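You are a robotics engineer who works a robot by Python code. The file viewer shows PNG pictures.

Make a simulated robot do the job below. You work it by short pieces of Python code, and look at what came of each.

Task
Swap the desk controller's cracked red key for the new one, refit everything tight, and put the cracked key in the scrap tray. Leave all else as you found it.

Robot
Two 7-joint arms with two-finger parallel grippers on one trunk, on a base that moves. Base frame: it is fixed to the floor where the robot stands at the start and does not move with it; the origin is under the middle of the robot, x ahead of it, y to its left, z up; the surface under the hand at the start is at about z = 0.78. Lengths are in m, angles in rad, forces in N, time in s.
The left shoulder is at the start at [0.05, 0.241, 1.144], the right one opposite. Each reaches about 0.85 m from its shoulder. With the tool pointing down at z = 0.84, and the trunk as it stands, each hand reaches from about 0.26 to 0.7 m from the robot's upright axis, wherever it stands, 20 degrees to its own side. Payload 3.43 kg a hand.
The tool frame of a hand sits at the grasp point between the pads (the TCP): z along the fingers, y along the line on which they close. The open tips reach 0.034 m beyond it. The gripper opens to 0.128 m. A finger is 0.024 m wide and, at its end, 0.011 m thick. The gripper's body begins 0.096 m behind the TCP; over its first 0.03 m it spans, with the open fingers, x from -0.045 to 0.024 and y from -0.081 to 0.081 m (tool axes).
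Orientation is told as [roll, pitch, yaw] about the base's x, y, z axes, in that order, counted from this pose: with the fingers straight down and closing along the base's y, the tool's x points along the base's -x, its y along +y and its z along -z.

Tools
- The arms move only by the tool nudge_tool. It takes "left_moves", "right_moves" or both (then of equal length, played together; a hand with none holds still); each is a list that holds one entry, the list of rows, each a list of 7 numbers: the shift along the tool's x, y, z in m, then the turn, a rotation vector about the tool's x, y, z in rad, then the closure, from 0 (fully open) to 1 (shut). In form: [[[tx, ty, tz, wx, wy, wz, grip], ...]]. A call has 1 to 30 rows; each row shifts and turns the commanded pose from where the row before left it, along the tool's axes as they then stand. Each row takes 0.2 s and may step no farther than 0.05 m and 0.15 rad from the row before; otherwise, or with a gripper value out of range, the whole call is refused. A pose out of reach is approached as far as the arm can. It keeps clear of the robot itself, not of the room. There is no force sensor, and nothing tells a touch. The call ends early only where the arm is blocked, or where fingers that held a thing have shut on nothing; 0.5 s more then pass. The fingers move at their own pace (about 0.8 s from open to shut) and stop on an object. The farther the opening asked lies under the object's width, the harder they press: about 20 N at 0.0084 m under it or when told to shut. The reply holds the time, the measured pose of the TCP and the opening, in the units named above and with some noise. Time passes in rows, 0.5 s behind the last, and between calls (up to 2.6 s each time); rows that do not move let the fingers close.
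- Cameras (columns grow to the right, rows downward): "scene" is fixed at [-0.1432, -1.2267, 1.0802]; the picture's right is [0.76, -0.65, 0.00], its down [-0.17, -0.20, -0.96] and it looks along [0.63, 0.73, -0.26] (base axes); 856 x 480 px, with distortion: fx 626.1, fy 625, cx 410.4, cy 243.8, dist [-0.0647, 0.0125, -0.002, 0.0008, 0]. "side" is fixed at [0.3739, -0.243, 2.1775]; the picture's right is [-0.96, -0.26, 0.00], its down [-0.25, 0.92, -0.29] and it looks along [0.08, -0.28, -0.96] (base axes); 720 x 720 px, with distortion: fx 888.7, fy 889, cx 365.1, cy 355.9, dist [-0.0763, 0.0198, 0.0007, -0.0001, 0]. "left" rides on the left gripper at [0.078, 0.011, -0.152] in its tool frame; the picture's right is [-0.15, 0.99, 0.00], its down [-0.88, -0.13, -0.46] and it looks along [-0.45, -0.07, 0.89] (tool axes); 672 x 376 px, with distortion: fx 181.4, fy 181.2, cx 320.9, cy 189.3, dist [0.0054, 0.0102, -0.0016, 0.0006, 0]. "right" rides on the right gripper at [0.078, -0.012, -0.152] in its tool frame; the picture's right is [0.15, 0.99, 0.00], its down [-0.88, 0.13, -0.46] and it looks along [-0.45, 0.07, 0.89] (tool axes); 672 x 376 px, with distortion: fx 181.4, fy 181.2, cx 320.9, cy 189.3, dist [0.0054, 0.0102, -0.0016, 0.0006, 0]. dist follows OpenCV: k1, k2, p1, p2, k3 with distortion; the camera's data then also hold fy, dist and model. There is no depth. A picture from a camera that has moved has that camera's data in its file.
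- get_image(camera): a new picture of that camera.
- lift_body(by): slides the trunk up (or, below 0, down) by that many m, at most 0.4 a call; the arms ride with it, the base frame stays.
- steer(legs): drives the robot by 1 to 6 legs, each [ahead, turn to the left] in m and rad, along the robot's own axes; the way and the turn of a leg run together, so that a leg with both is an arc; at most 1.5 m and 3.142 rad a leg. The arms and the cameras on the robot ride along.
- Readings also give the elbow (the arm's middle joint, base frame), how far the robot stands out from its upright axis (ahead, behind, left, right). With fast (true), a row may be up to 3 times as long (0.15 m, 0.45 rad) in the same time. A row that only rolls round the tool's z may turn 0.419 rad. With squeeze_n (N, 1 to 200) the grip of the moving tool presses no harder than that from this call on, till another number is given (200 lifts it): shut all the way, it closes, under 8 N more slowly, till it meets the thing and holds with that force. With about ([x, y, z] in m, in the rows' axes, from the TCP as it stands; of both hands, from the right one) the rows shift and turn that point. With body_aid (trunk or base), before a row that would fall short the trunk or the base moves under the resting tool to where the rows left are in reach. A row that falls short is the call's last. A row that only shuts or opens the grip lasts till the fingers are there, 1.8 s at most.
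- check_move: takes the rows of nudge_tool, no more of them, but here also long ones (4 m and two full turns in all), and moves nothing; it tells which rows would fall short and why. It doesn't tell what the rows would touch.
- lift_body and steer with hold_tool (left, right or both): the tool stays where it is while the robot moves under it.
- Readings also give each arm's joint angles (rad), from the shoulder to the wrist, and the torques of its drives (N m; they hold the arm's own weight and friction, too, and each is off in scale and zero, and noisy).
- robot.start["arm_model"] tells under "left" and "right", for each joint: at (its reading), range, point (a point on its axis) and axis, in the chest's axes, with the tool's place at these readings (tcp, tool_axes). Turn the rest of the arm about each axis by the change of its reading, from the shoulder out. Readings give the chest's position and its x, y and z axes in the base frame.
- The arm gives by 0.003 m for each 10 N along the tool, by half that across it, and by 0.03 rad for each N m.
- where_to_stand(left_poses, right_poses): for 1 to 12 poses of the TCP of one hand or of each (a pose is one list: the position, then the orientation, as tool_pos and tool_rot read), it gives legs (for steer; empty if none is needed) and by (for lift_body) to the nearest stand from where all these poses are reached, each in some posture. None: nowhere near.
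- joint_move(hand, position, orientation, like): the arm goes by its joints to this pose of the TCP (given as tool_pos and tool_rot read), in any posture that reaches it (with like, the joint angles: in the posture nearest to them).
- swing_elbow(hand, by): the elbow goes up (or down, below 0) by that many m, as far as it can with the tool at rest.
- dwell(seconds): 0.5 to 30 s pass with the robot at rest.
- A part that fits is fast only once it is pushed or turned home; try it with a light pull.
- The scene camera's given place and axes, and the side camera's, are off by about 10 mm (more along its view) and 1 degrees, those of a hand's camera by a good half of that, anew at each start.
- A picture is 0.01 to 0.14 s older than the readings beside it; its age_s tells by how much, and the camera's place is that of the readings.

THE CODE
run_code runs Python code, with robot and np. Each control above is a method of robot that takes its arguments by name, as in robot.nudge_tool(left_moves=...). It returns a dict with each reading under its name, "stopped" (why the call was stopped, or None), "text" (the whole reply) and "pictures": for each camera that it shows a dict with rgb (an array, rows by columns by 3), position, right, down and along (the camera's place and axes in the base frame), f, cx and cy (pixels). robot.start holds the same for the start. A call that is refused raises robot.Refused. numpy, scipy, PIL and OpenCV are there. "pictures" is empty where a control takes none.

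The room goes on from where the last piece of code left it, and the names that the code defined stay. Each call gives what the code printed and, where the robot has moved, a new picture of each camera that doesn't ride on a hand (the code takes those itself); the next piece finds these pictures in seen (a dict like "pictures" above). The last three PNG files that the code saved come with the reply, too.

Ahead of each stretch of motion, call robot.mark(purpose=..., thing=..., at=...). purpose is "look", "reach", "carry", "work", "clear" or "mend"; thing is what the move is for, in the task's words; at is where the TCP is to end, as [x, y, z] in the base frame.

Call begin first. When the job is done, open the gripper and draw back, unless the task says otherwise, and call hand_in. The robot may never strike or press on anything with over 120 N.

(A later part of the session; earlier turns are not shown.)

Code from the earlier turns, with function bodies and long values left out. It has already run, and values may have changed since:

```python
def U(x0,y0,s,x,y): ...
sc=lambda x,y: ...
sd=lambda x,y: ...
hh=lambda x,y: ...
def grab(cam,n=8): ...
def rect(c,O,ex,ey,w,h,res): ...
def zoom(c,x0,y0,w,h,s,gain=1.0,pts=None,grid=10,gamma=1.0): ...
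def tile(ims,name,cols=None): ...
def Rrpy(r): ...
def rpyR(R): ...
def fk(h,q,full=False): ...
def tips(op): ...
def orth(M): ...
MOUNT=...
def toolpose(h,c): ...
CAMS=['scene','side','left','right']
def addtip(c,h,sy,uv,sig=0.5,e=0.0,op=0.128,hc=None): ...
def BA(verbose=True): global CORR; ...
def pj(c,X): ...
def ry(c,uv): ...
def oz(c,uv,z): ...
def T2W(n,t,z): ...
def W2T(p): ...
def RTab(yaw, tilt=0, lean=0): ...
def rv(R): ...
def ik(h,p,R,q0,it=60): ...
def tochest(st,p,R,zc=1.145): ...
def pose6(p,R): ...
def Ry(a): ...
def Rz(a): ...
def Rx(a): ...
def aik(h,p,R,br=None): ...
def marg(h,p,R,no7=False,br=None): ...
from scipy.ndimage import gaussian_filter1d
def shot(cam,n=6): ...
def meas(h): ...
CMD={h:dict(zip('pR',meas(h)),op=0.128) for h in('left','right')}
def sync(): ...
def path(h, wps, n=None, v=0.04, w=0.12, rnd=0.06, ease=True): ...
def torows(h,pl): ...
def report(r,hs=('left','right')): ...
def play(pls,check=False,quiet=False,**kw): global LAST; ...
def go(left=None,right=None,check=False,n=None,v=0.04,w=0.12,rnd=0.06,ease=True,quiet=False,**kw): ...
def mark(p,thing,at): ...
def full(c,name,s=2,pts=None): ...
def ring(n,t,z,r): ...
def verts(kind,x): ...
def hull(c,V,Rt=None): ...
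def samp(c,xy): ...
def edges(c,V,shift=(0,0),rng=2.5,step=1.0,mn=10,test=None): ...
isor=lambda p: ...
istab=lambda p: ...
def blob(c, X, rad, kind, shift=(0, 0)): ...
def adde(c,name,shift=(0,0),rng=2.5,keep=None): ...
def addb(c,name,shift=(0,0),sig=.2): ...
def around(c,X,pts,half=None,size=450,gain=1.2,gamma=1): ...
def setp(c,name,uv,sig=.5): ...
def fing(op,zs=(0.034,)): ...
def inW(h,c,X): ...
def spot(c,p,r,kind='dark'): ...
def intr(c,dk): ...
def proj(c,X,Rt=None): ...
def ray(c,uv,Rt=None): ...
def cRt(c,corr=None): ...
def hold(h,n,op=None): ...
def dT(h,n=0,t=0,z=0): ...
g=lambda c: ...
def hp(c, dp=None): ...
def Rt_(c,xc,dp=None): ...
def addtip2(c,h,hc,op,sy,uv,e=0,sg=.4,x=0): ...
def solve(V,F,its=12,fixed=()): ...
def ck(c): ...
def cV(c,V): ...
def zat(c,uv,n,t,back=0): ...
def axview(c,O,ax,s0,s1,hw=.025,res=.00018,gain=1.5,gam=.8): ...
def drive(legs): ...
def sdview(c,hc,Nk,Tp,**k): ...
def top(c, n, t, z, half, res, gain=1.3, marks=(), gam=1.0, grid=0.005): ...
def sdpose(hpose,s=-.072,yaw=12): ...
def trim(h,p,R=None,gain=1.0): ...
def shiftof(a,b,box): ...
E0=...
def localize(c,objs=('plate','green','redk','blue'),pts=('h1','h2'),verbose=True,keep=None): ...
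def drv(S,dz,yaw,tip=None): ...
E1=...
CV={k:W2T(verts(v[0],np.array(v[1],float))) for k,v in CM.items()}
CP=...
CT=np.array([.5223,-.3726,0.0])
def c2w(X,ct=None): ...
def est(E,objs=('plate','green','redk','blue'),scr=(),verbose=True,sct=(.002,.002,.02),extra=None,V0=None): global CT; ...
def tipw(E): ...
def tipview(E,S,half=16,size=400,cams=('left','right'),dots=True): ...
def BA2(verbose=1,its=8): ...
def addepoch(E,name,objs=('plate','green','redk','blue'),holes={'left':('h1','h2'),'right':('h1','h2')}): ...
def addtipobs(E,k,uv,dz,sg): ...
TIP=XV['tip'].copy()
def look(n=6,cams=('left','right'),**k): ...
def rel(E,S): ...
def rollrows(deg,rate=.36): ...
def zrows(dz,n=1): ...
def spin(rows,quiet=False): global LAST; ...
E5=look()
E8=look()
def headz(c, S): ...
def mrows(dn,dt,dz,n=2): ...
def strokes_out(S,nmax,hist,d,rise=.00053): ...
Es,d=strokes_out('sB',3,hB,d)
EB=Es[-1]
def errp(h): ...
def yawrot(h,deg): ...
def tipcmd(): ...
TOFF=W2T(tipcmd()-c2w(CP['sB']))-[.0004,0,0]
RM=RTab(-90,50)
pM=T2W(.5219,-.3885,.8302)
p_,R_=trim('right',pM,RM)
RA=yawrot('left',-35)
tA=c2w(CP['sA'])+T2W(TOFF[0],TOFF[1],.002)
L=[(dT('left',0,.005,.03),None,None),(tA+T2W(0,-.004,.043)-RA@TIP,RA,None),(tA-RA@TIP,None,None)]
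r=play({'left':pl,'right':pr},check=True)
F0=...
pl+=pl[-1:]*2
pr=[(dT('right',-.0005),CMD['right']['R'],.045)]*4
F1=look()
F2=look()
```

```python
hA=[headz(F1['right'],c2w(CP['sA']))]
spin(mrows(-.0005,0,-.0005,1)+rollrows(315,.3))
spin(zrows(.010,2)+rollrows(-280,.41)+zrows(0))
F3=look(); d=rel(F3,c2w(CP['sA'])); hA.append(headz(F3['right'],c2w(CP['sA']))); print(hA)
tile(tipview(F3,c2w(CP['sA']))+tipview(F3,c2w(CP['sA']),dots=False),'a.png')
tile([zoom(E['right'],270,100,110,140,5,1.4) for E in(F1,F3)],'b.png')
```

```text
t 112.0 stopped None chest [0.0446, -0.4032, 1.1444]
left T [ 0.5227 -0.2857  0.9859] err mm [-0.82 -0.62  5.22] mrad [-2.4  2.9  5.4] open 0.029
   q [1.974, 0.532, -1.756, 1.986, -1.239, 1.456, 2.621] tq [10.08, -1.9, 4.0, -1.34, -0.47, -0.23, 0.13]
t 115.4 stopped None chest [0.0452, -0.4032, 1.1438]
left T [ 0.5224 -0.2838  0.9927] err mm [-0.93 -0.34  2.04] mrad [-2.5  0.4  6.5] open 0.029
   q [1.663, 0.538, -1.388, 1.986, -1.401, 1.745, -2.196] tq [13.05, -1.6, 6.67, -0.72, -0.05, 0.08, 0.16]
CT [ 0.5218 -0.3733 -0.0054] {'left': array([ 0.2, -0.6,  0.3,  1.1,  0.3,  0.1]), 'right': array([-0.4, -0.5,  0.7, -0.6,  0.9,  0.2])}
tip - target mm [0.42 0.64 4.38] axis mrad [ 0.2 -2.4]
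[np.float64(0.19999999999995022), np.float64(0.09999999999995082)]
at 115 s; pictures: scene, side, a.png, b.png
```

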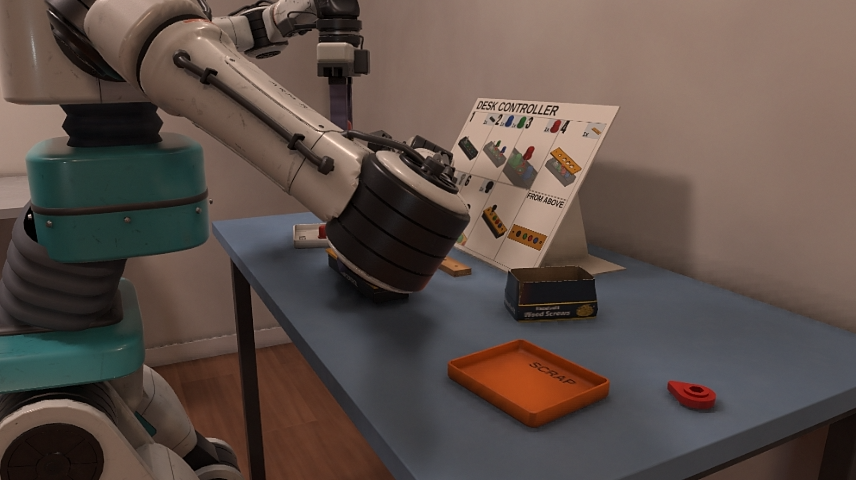

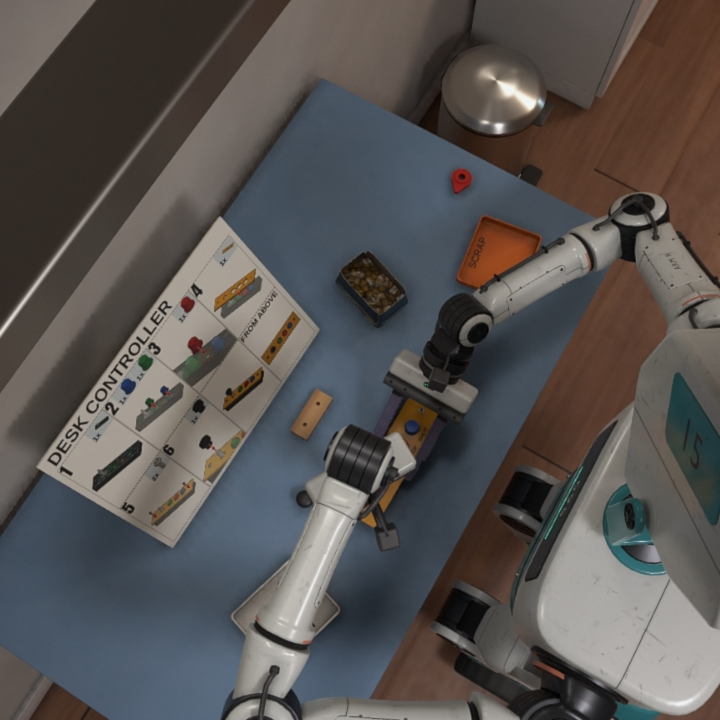

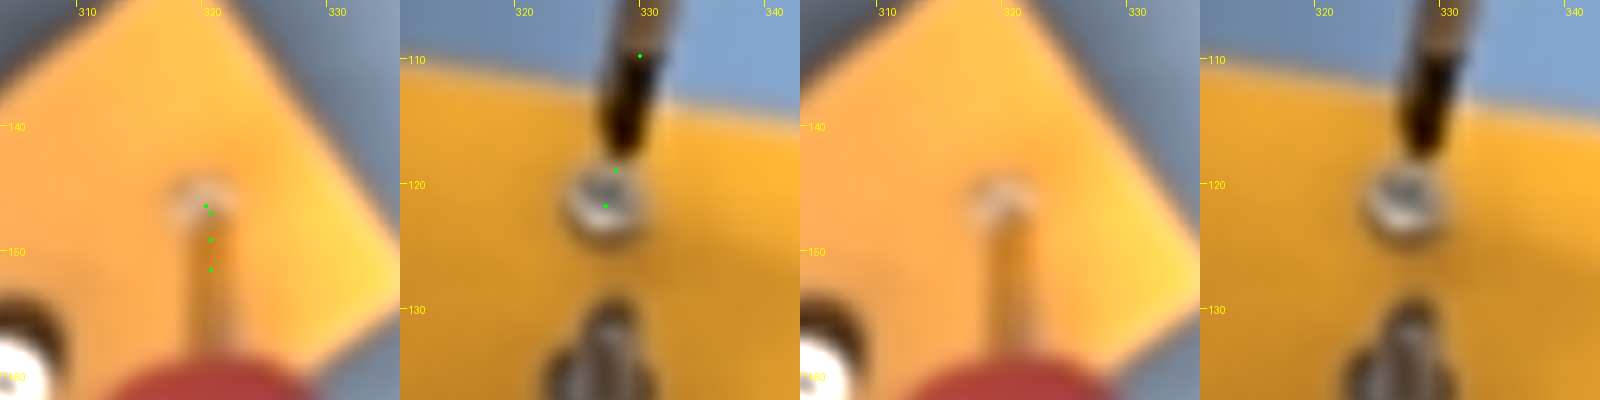

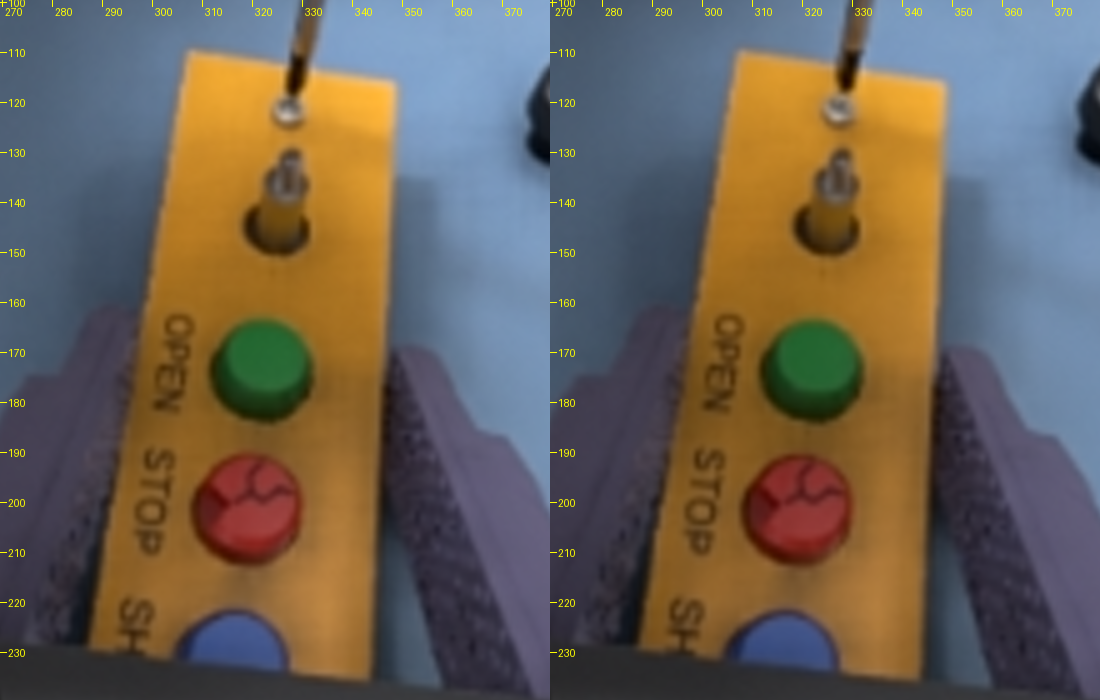

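```python
def handle(c):
    I=c['rgbf'][:,318:324].mean(1); f=(I[:,0]-I[:,1])/(I[:,0]+I[:,1]+3); y=np.arange(150,235,.05); F=np.interp(y,np.arange(len(f)),f); g=np.gradient(gaussian_filter1d(F,12))
    pk=lambda a,b,s:round(float(y[(y>a)&(y<b)][np.argmax(s*g[(y>a)&(y<b)])]),2)
    return pk(161,168,-1),pk(178,192,1),pk(218,232,-1)
for E in(E0,E1,E5,E8,EB,F0,F2,F3): print(handle(E['left']))
hA=[-.6,.1]
spin(mrows(-.0002,-.0003,-.0103)+rollrows(280)); spin(zrows(.010,2)+rollrows(-280,.41)+zrows(0),quiet=True)
F4=look(); d=rel(F4,c2w(CP['sA'])); hA.append(headz(F4['right'],c2w(CP['sA']))); print(hA)
if hA[-1]>.4 and np.hypot(*d[:2])<.002:
    Es,d=strokes_out('sA',3,hA,d)
    tile([zoom(E['right'],317,108,20,20,16,1.5) for E in [F3,F4]+Es],'a.png')
```

```text
(165.5, 183.3, 223.4)
(165.15, 183.35, 223.55)
(164.95, 183.45, 226.05)
(165.1, 183.4, 223.45)
(165.1, 183.3, 223.25)
(165.1, 183.35, 223.85)
(165.1, 183.35, 223.8)
(165.2, 183.35, 223.7)
t 119.2 stopped None chest [0.0446, -0.4032, 1.1445]
left T [ 0.5229 -0.2861  0.9869] err mm [-0.39 -0.79  6.53] mrad [ 1.  -4.3  4. ] open 0.029
   q [1.923, 0.538, -1.696, 1.991, -1.274, 1.503, 2.641] tq [9.01, -2.22, 4.01, -0.33, -0.01, -0.94, 0.12]
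CT [ 0.5222 -0.3733 -0.0052] {'left': array([ 0.1,  0.3, -0.3, -0.5,  0.1,  0. ]), 'right': array([-0.3, -0. ,  0.7, -0.2,  1. , -0.1])}
tip - target mm [0.26 0.12 3.69] axis mrad [ 1.8 -3.2]
[-0.6, 0.1, np.float64(0.399999999999949)]
at 123 s; pictures: scene, side
```

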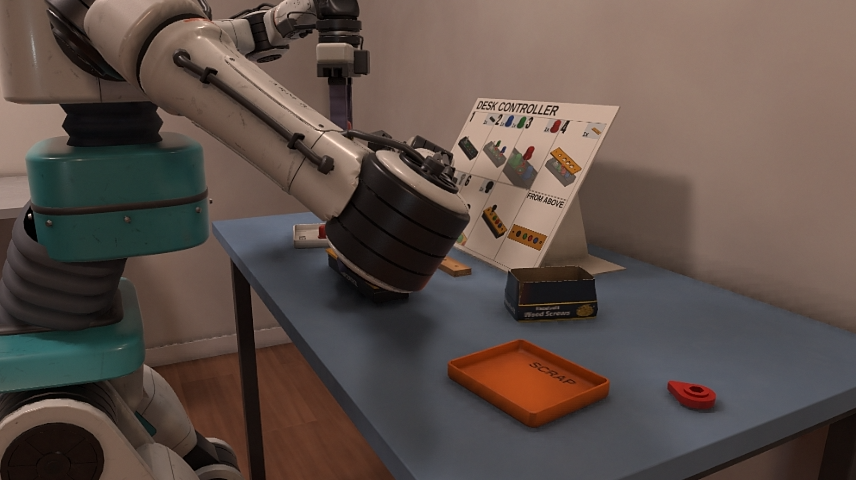

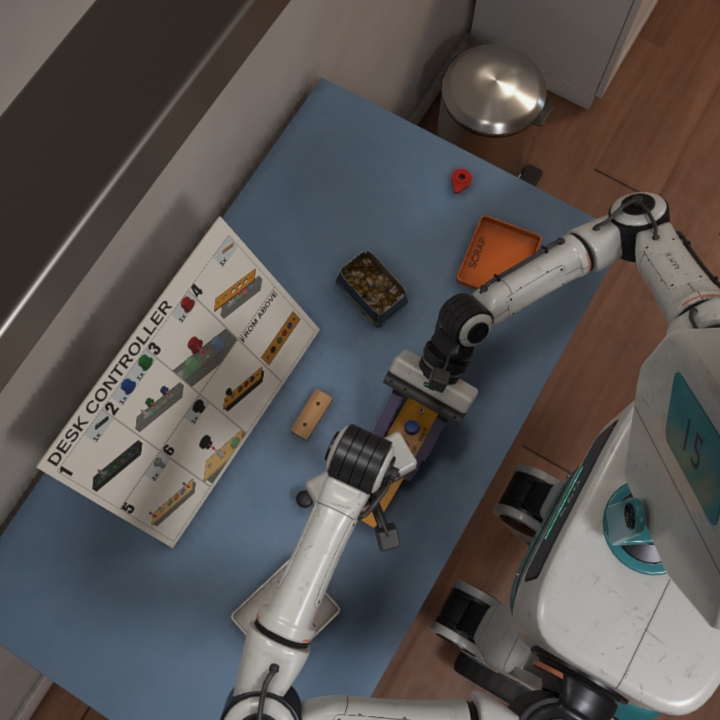

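```python
def headc(c,x,y):
    g=np.arange(-5,5.01,.25); q=np.stack(np.meshgrid(g,g),-1)+[x,y]; I=samp(c,q); w=np.clip(I[...,2]-70,0,None)*(I[...,0]>I[...,2]); return ((q*w[...,None]).sum((0,1))/w.sum()).round(2)
print([headc(E['right'],327.3,121) for E in(F1,F3,F4)])
Es,d=strokes_out('sA',3,hA,d)
print([headc(E['right'],327.3,120) for E in Es])
tile([zoom(E['right'],317,108,20,20,13,1.5) for E in [F1,F3,F4]+Es],'a.png')
```

```text
[array([326.93, 122.33]), array([327.04, 122.16]), array([326.84, 122.23])]
seat z 0.9870 err 6.1 10.21 3.96 0.16 head 1.00 tip - target mm [ 0.1  -0.86  3.7 ] axis mrad [-0.5 -2. ]
seat z 0.9885 err 7.1 9.08 3.17 0.12 head 1.20 tip - target mm [0.21 0.59 5.92] axis mrad [ 4.4 -6.7]
seat z 0.9888 err 6.8 8.89 4.34 0.05 head 1.40 tip - target mm [ 0.33 -0.97  5.65] axis mrad [ 7.1 -8.7]
[array([326.29, 122.  ]), array([326.81, 121.82]), array([326.48, 121.19])]
at 145 s; pictures: scene, side, a.png
```

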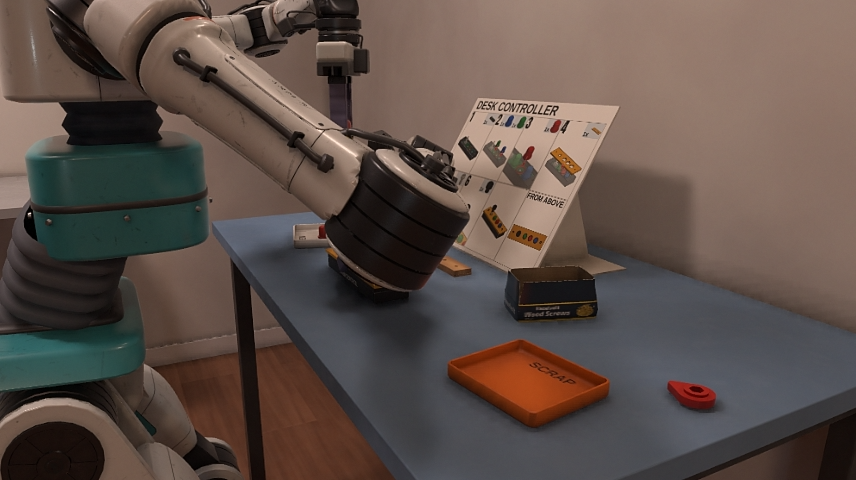

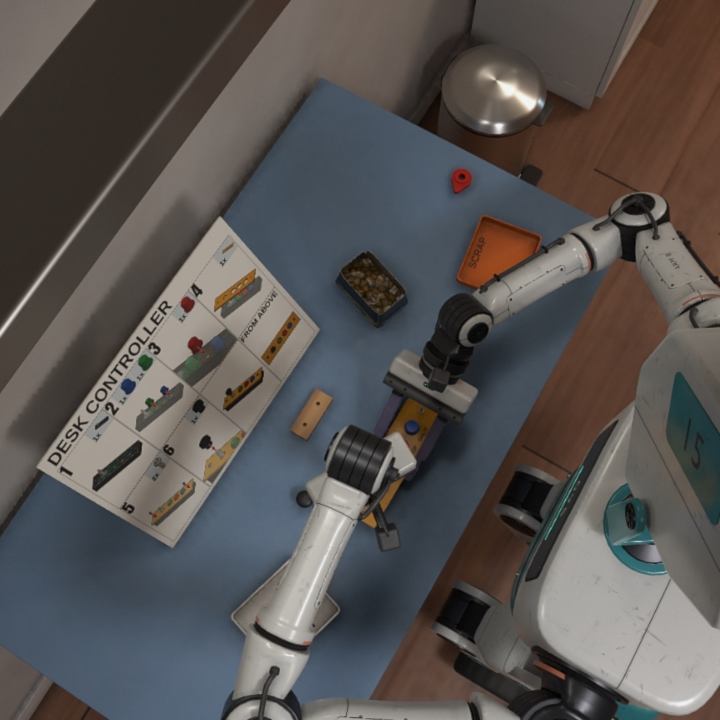

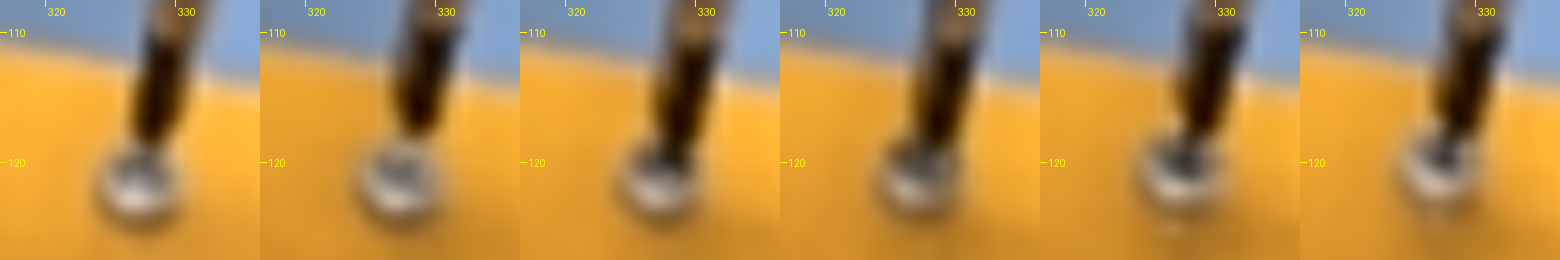

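```python
spin(mrows(0,.0004,-.0095)+rollrows(285)+zrows(0))
F5=look(); rel(F5,c2w(CP['sA'])); print(headc(F5['right'],327.3,120),headz(F5['right'],c2w(CP['sA'])))
tile([zoom(E['right'],317,108,20,20,20,1.5) for E in [F2,Es[-1],F5]],'a.png')
```

```text
t 148.8 stopped None chest [0.047, -0.4028, 1.144]
left T [ 0.5227 -0.2858  0.9886] err mm [-0.48 -1.05  6.14] mrad [-10.3   0.7  10.8] open 0.029
   q [1.969, 0.541, -1.744, 1.99, -1.239, 1.464, 2.712] tq [9.57, -1.32, 3.89, -0.8, -0.55, -0.08, 0.12]
CT [ 0.5214 -0.3739 -0.003 ] {'left': array([ 0.3,  0.2, -1.3, -0. ,  0.5, -0.6]), 'right': array([-0.3, -1. ,  1.7, -0.9,  0.4,  0.4])}
tip - target mm [-0.18 -0.42 -0.43] axis mrad [ -0.9 -10. ]
[326.81 121.42] 2.2999999999999376
at 149 s; pictures: scene, side, a.png
```

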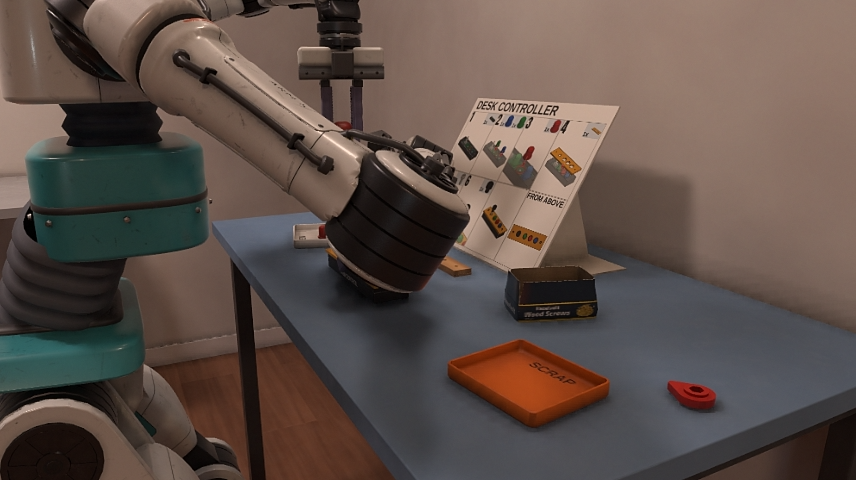

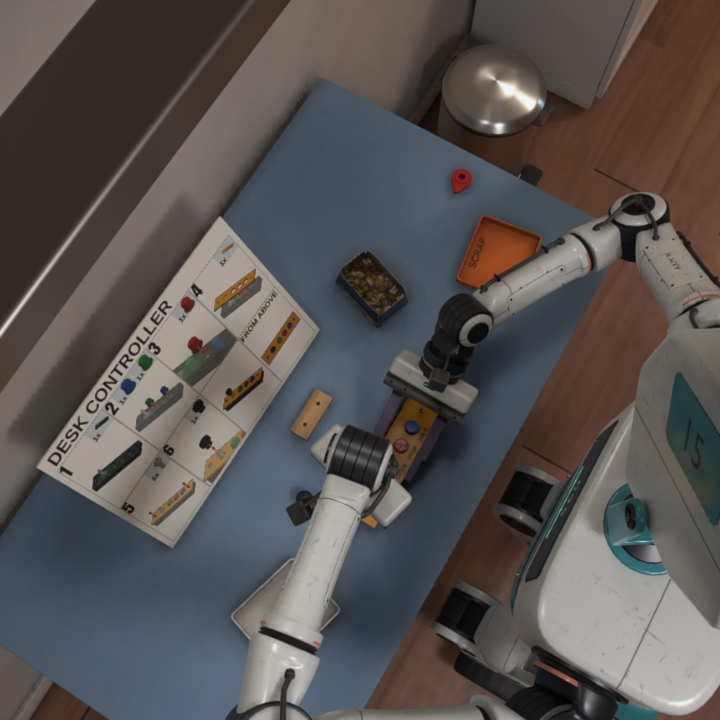

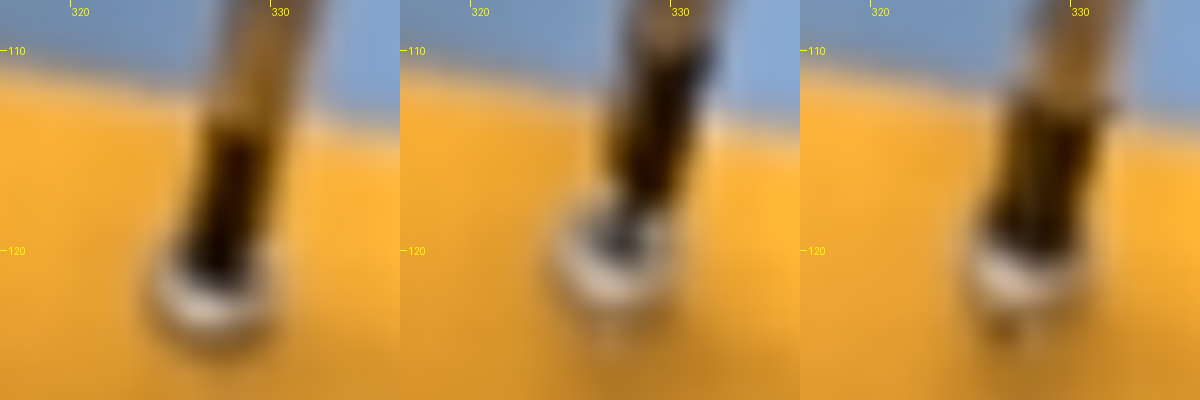

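```python
A_CMD=dict(CMD['left']); A_CT=CT.copy()
PARK=T2W(.68,-.165,1.04)
mark('clear','screwdriver',PARK)
go(left=[(dT('left',z=.035),None,None),(PARK,None,None)],v=.03)
G0=look(cams=('left','right','side','scene'),scr=('sA',)); PL_CMD=dict(CMD['right']); PL_CT=CT.copy()
mark('carry','plate',dT('right',.15,0,-.016))
go(right=[(dT('right',z=.011),None,None)],n=5)
G1={k:shot(k,6 if k in MOUNT else 1) for k in CAMS}
Vp=c2w(CV['plate'])
tile([around(G[k],Vp,None,None,500,1.4) for G in(G0,G1) for k in('right','left','side')],'a.png',3)
```

```text
t 151.3 stopped None chest [0.0462, -0.4029, 1.1439]
left T [ 0.6797 -0.1644  1.041 ] err mm [-0.27  0.58  1.03] mrad [-4.9  1.7  9.6] open 0.0293
   q [1.939, 0.6, -1.735, 1.353, -1.281, 1.679, 2.054] tq [16.18, -2.52, 6.87, -1.34, -0.26, -0.05, 0.15]
CT [ 0.5221 -0.3734 -0.0045] {'left': array([ 1.3, -1.7, -0.4,  1.3,  1.3, -0.8]), 'right': array([-0.7, -0.7,  1.6, -0.5,  0.9, -0. ])}
t 152.7 stopped None chest [0.0461, -0.4028, 1.1439]
right T [ 0.5209 -0.3901  0.8414] err mm [-4.32  1.29  1.35] mrad [-3.   3.   2.7] open 0.0576
   q [0.784, 0.808, -1.155, 2.03, 1.494, -0.864, 2.505] tq [9.94, 2.05, 6.34, 3.64, 0.5, 0.68, 0.04]
at 153 s; pictures: scene, side, a.png
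```

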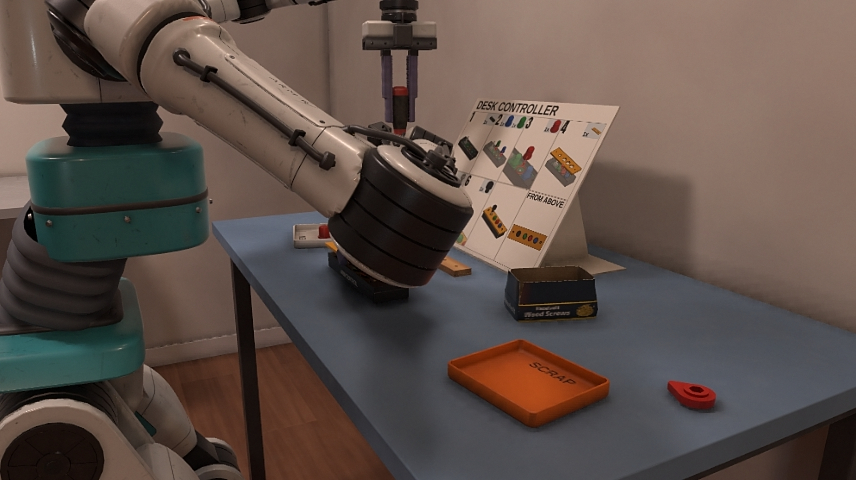

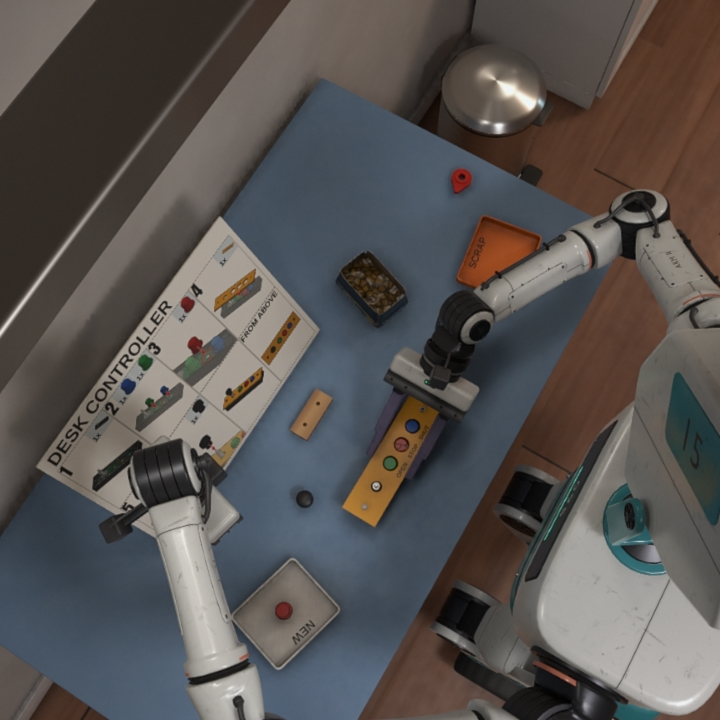

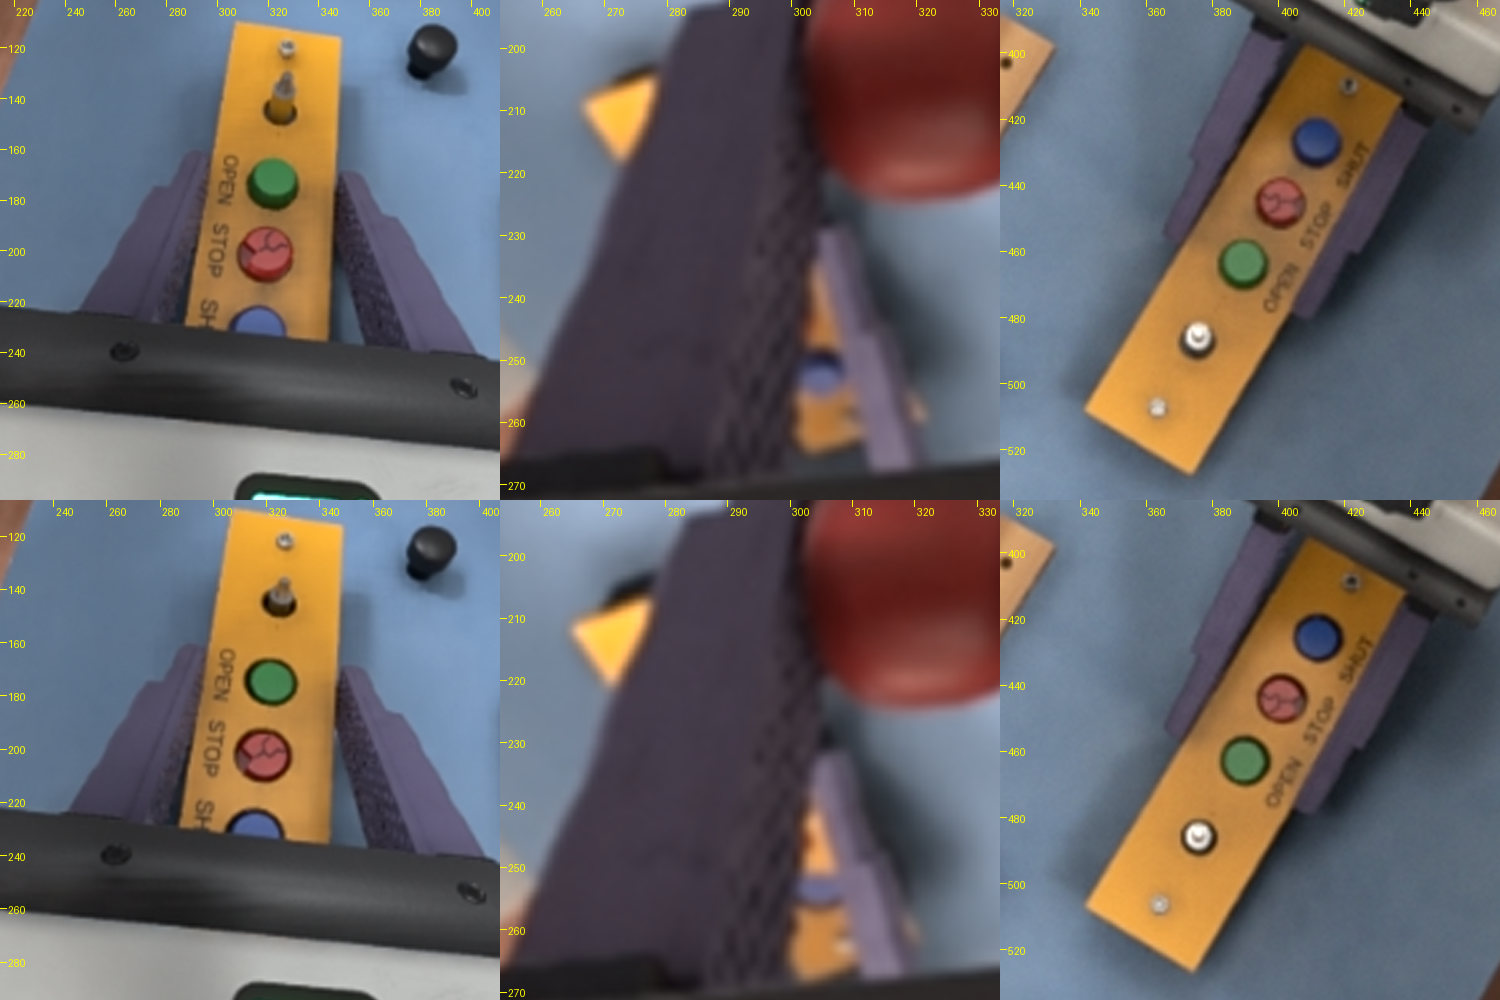

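```python
dn=.672-PL_CT[0]
go(right=[(dT('right',.0005,.0005,.034),None,None),(dT('right',dn*.6,0,.036),None,None),(dT('right',dn,0,-.005),None,None),(dT('right',dn,0,-.016),None,None)],v=.014,rnd=.035)
G2={k:shot(k,6 if k in MOUNT else 2) for k in CAMS}
zoom(G2['scene'],380,220,140,75,10,1.5).save('a.png'); full(G2['right'],'b.png'); zoom(G2['side'],260,350,190,190,5,1.5).save('c.png')
```

```text
t 156.4 stopped None chest [0.0462, -0.4028, 1.1443]
right T [ 0.6715 -0.3892  0.8248] err mm [-3.68  2.18  0.72] mrad [-0.8  1.4  3.7] open 0.0576
   q [0.932, 0.51, -1.08, 1.354, 1.738, -1.051, 2.082] tq [13.81, 0.18, 6.14, 3.7, 0.62, 0.53, 0.07]
at 156 s; pictures: scene, side, a.png, b.png, c.png
```

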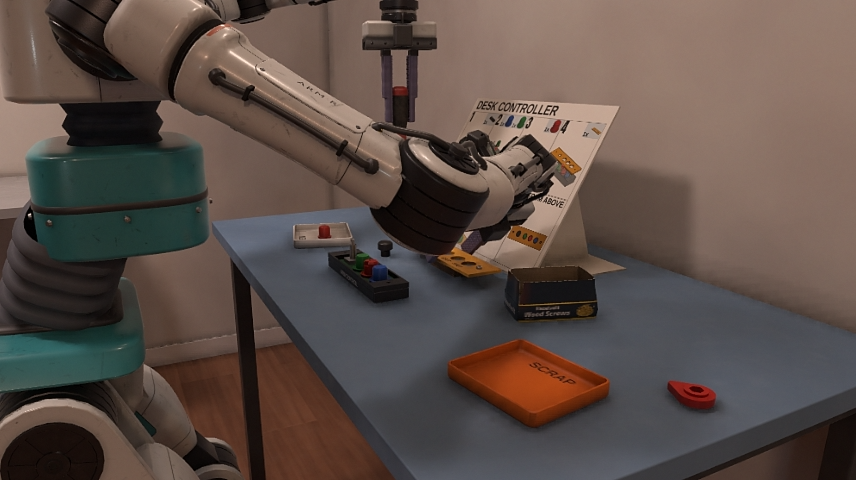

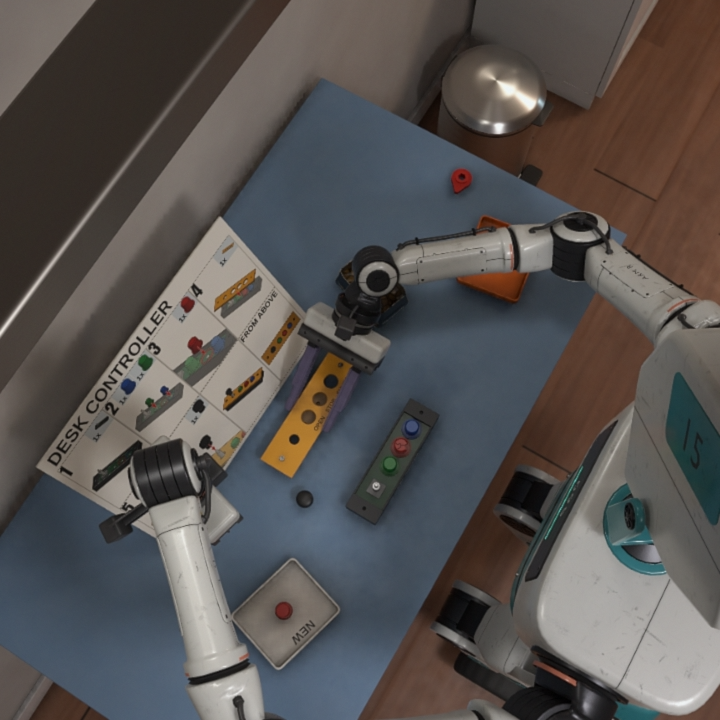

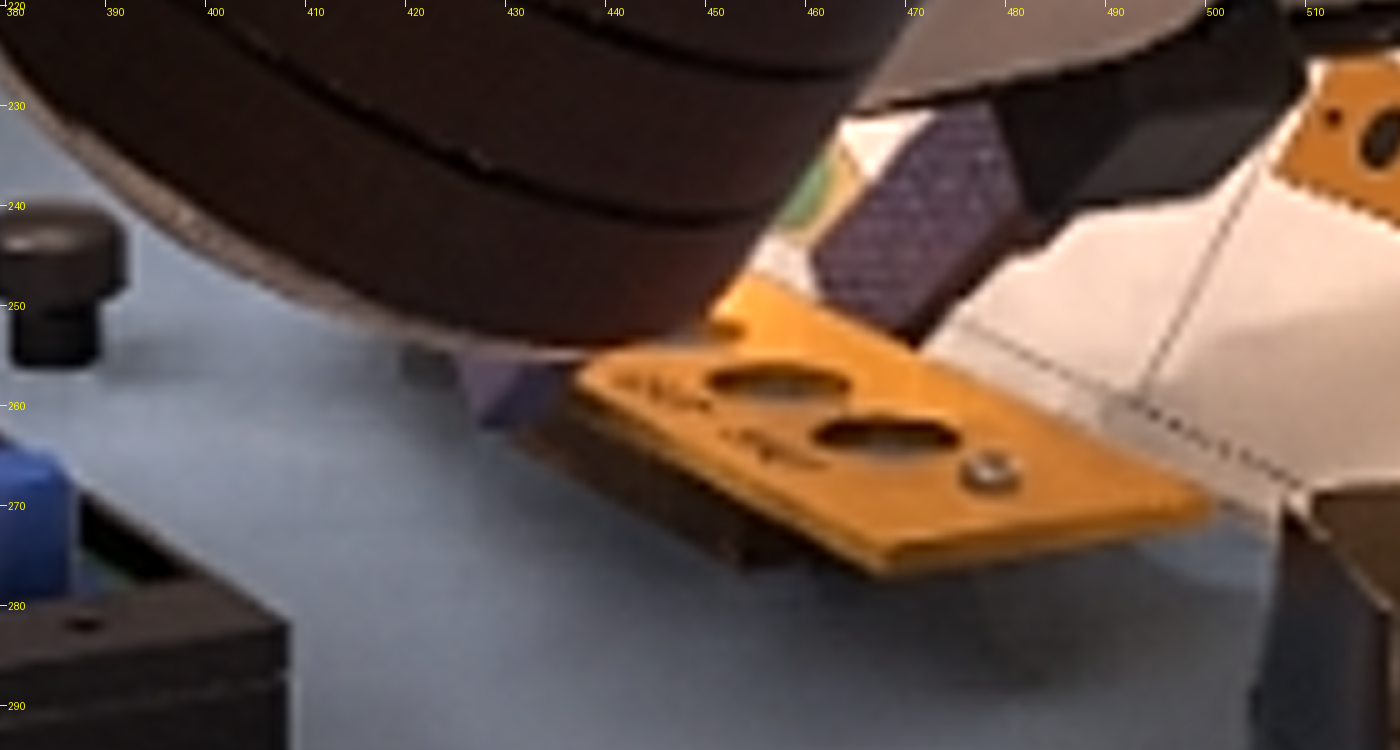

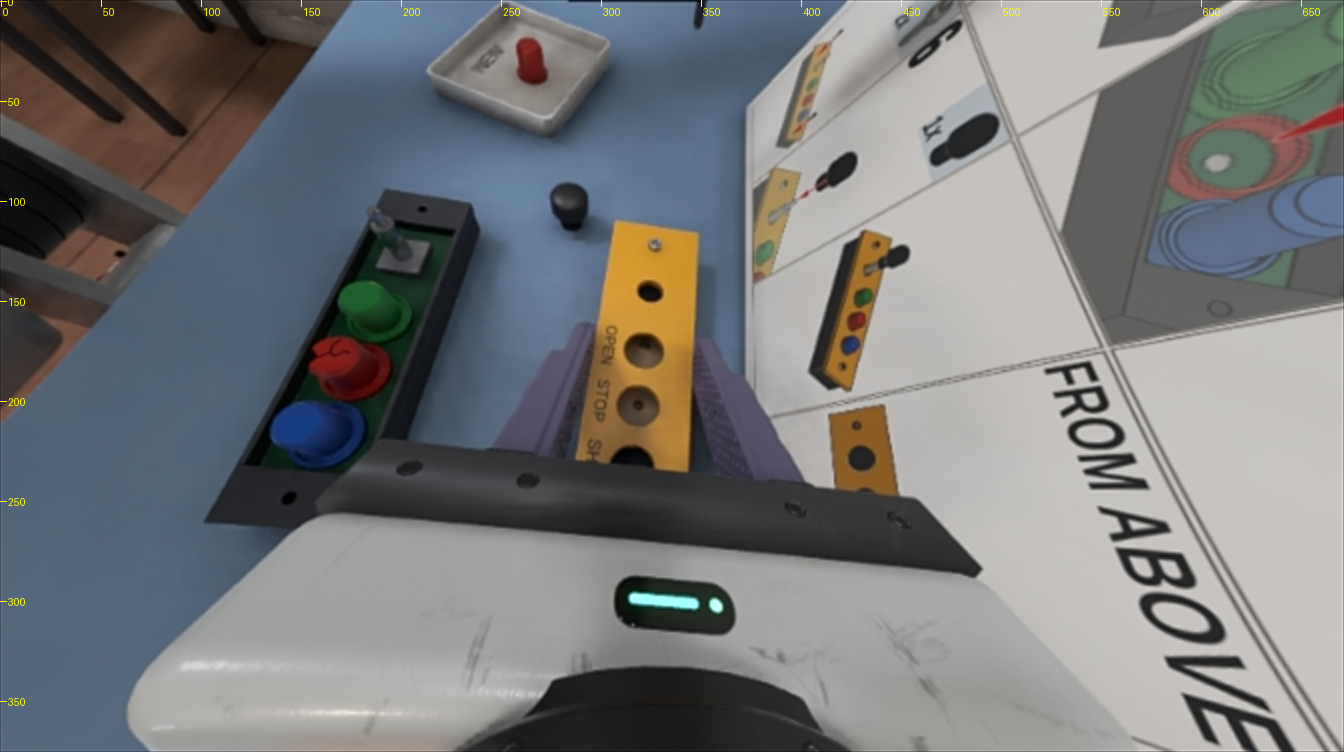

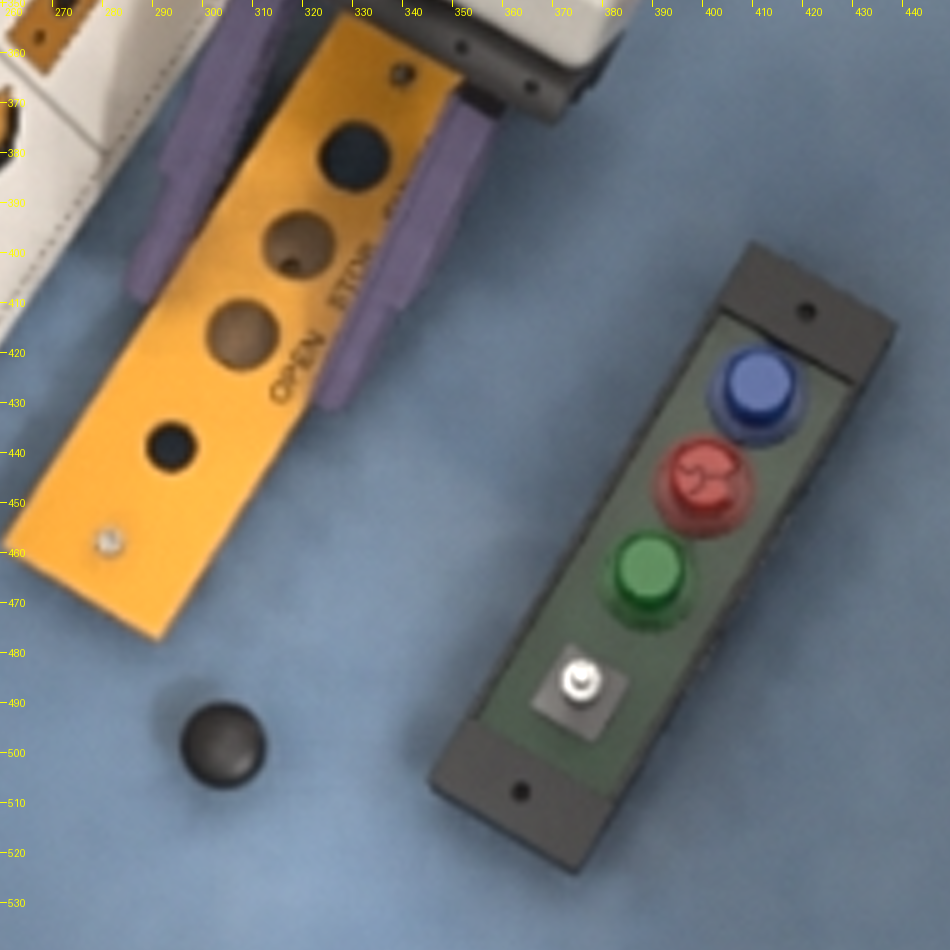

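```python
go(right=[(dT('right',z=-.0108),None,None)],n=4)
G3={k:shot(k,4 if k in MOUNT else 1) for k in('right','scene')}
RK_CMD=dict(CMD['right']); RK_POSE=meas('right')
mark('clear','plate',T2W(.522,-.415,.84))
play({'right':hold('right',1,.072)})
G4={k:shot(k,4 if k in MOUNT else 1) for k in('right','scene','side')}
tile([zoom(G['scene'],415,235,100,60,7,1.5) for G in(G3,G4)],'a.png'); tile([zoom(G['right'],260,100,130,140,3.6,1.4) for G in(G2,G3,G4)],'b.png')
zoom(G2['right'],100,85,150,185,6,1.8).save('c.png')
```

```text
t 157.4 stopped None chest [0.0461, -0.4028, 1.1443]
right T [ 0.6717 -0.3893  0.8155] err mm [-3.53  2.02  2.24] mrad [-0.4  1.8  1.3] open 0.0576
   q [0.92, 0.499, -1.08, 1.33, 1.738, -1.045, 2.054] tq [12.87, 0.08, 5.74, 3.08, 0.41, 0.39, 0.06]
t 158.2 stopped None chest [0.0462, -0.4028, 1.1443]
right T [ 0.6727 -0.3884  0.8143] err mm [-2.53  2.95  0.98] mrad [-1.3  2.1  3.3] open 0.0712
   q [0.916, 0.499, -1.08, 1.33, 1.737, -1.044, 2.056] tq [13.46, 0.09, 6.22, 3.57, 0.67, 0.44, 0.03]
at 158 s; pictures: scene, side, a.png, b.png, c.png
```

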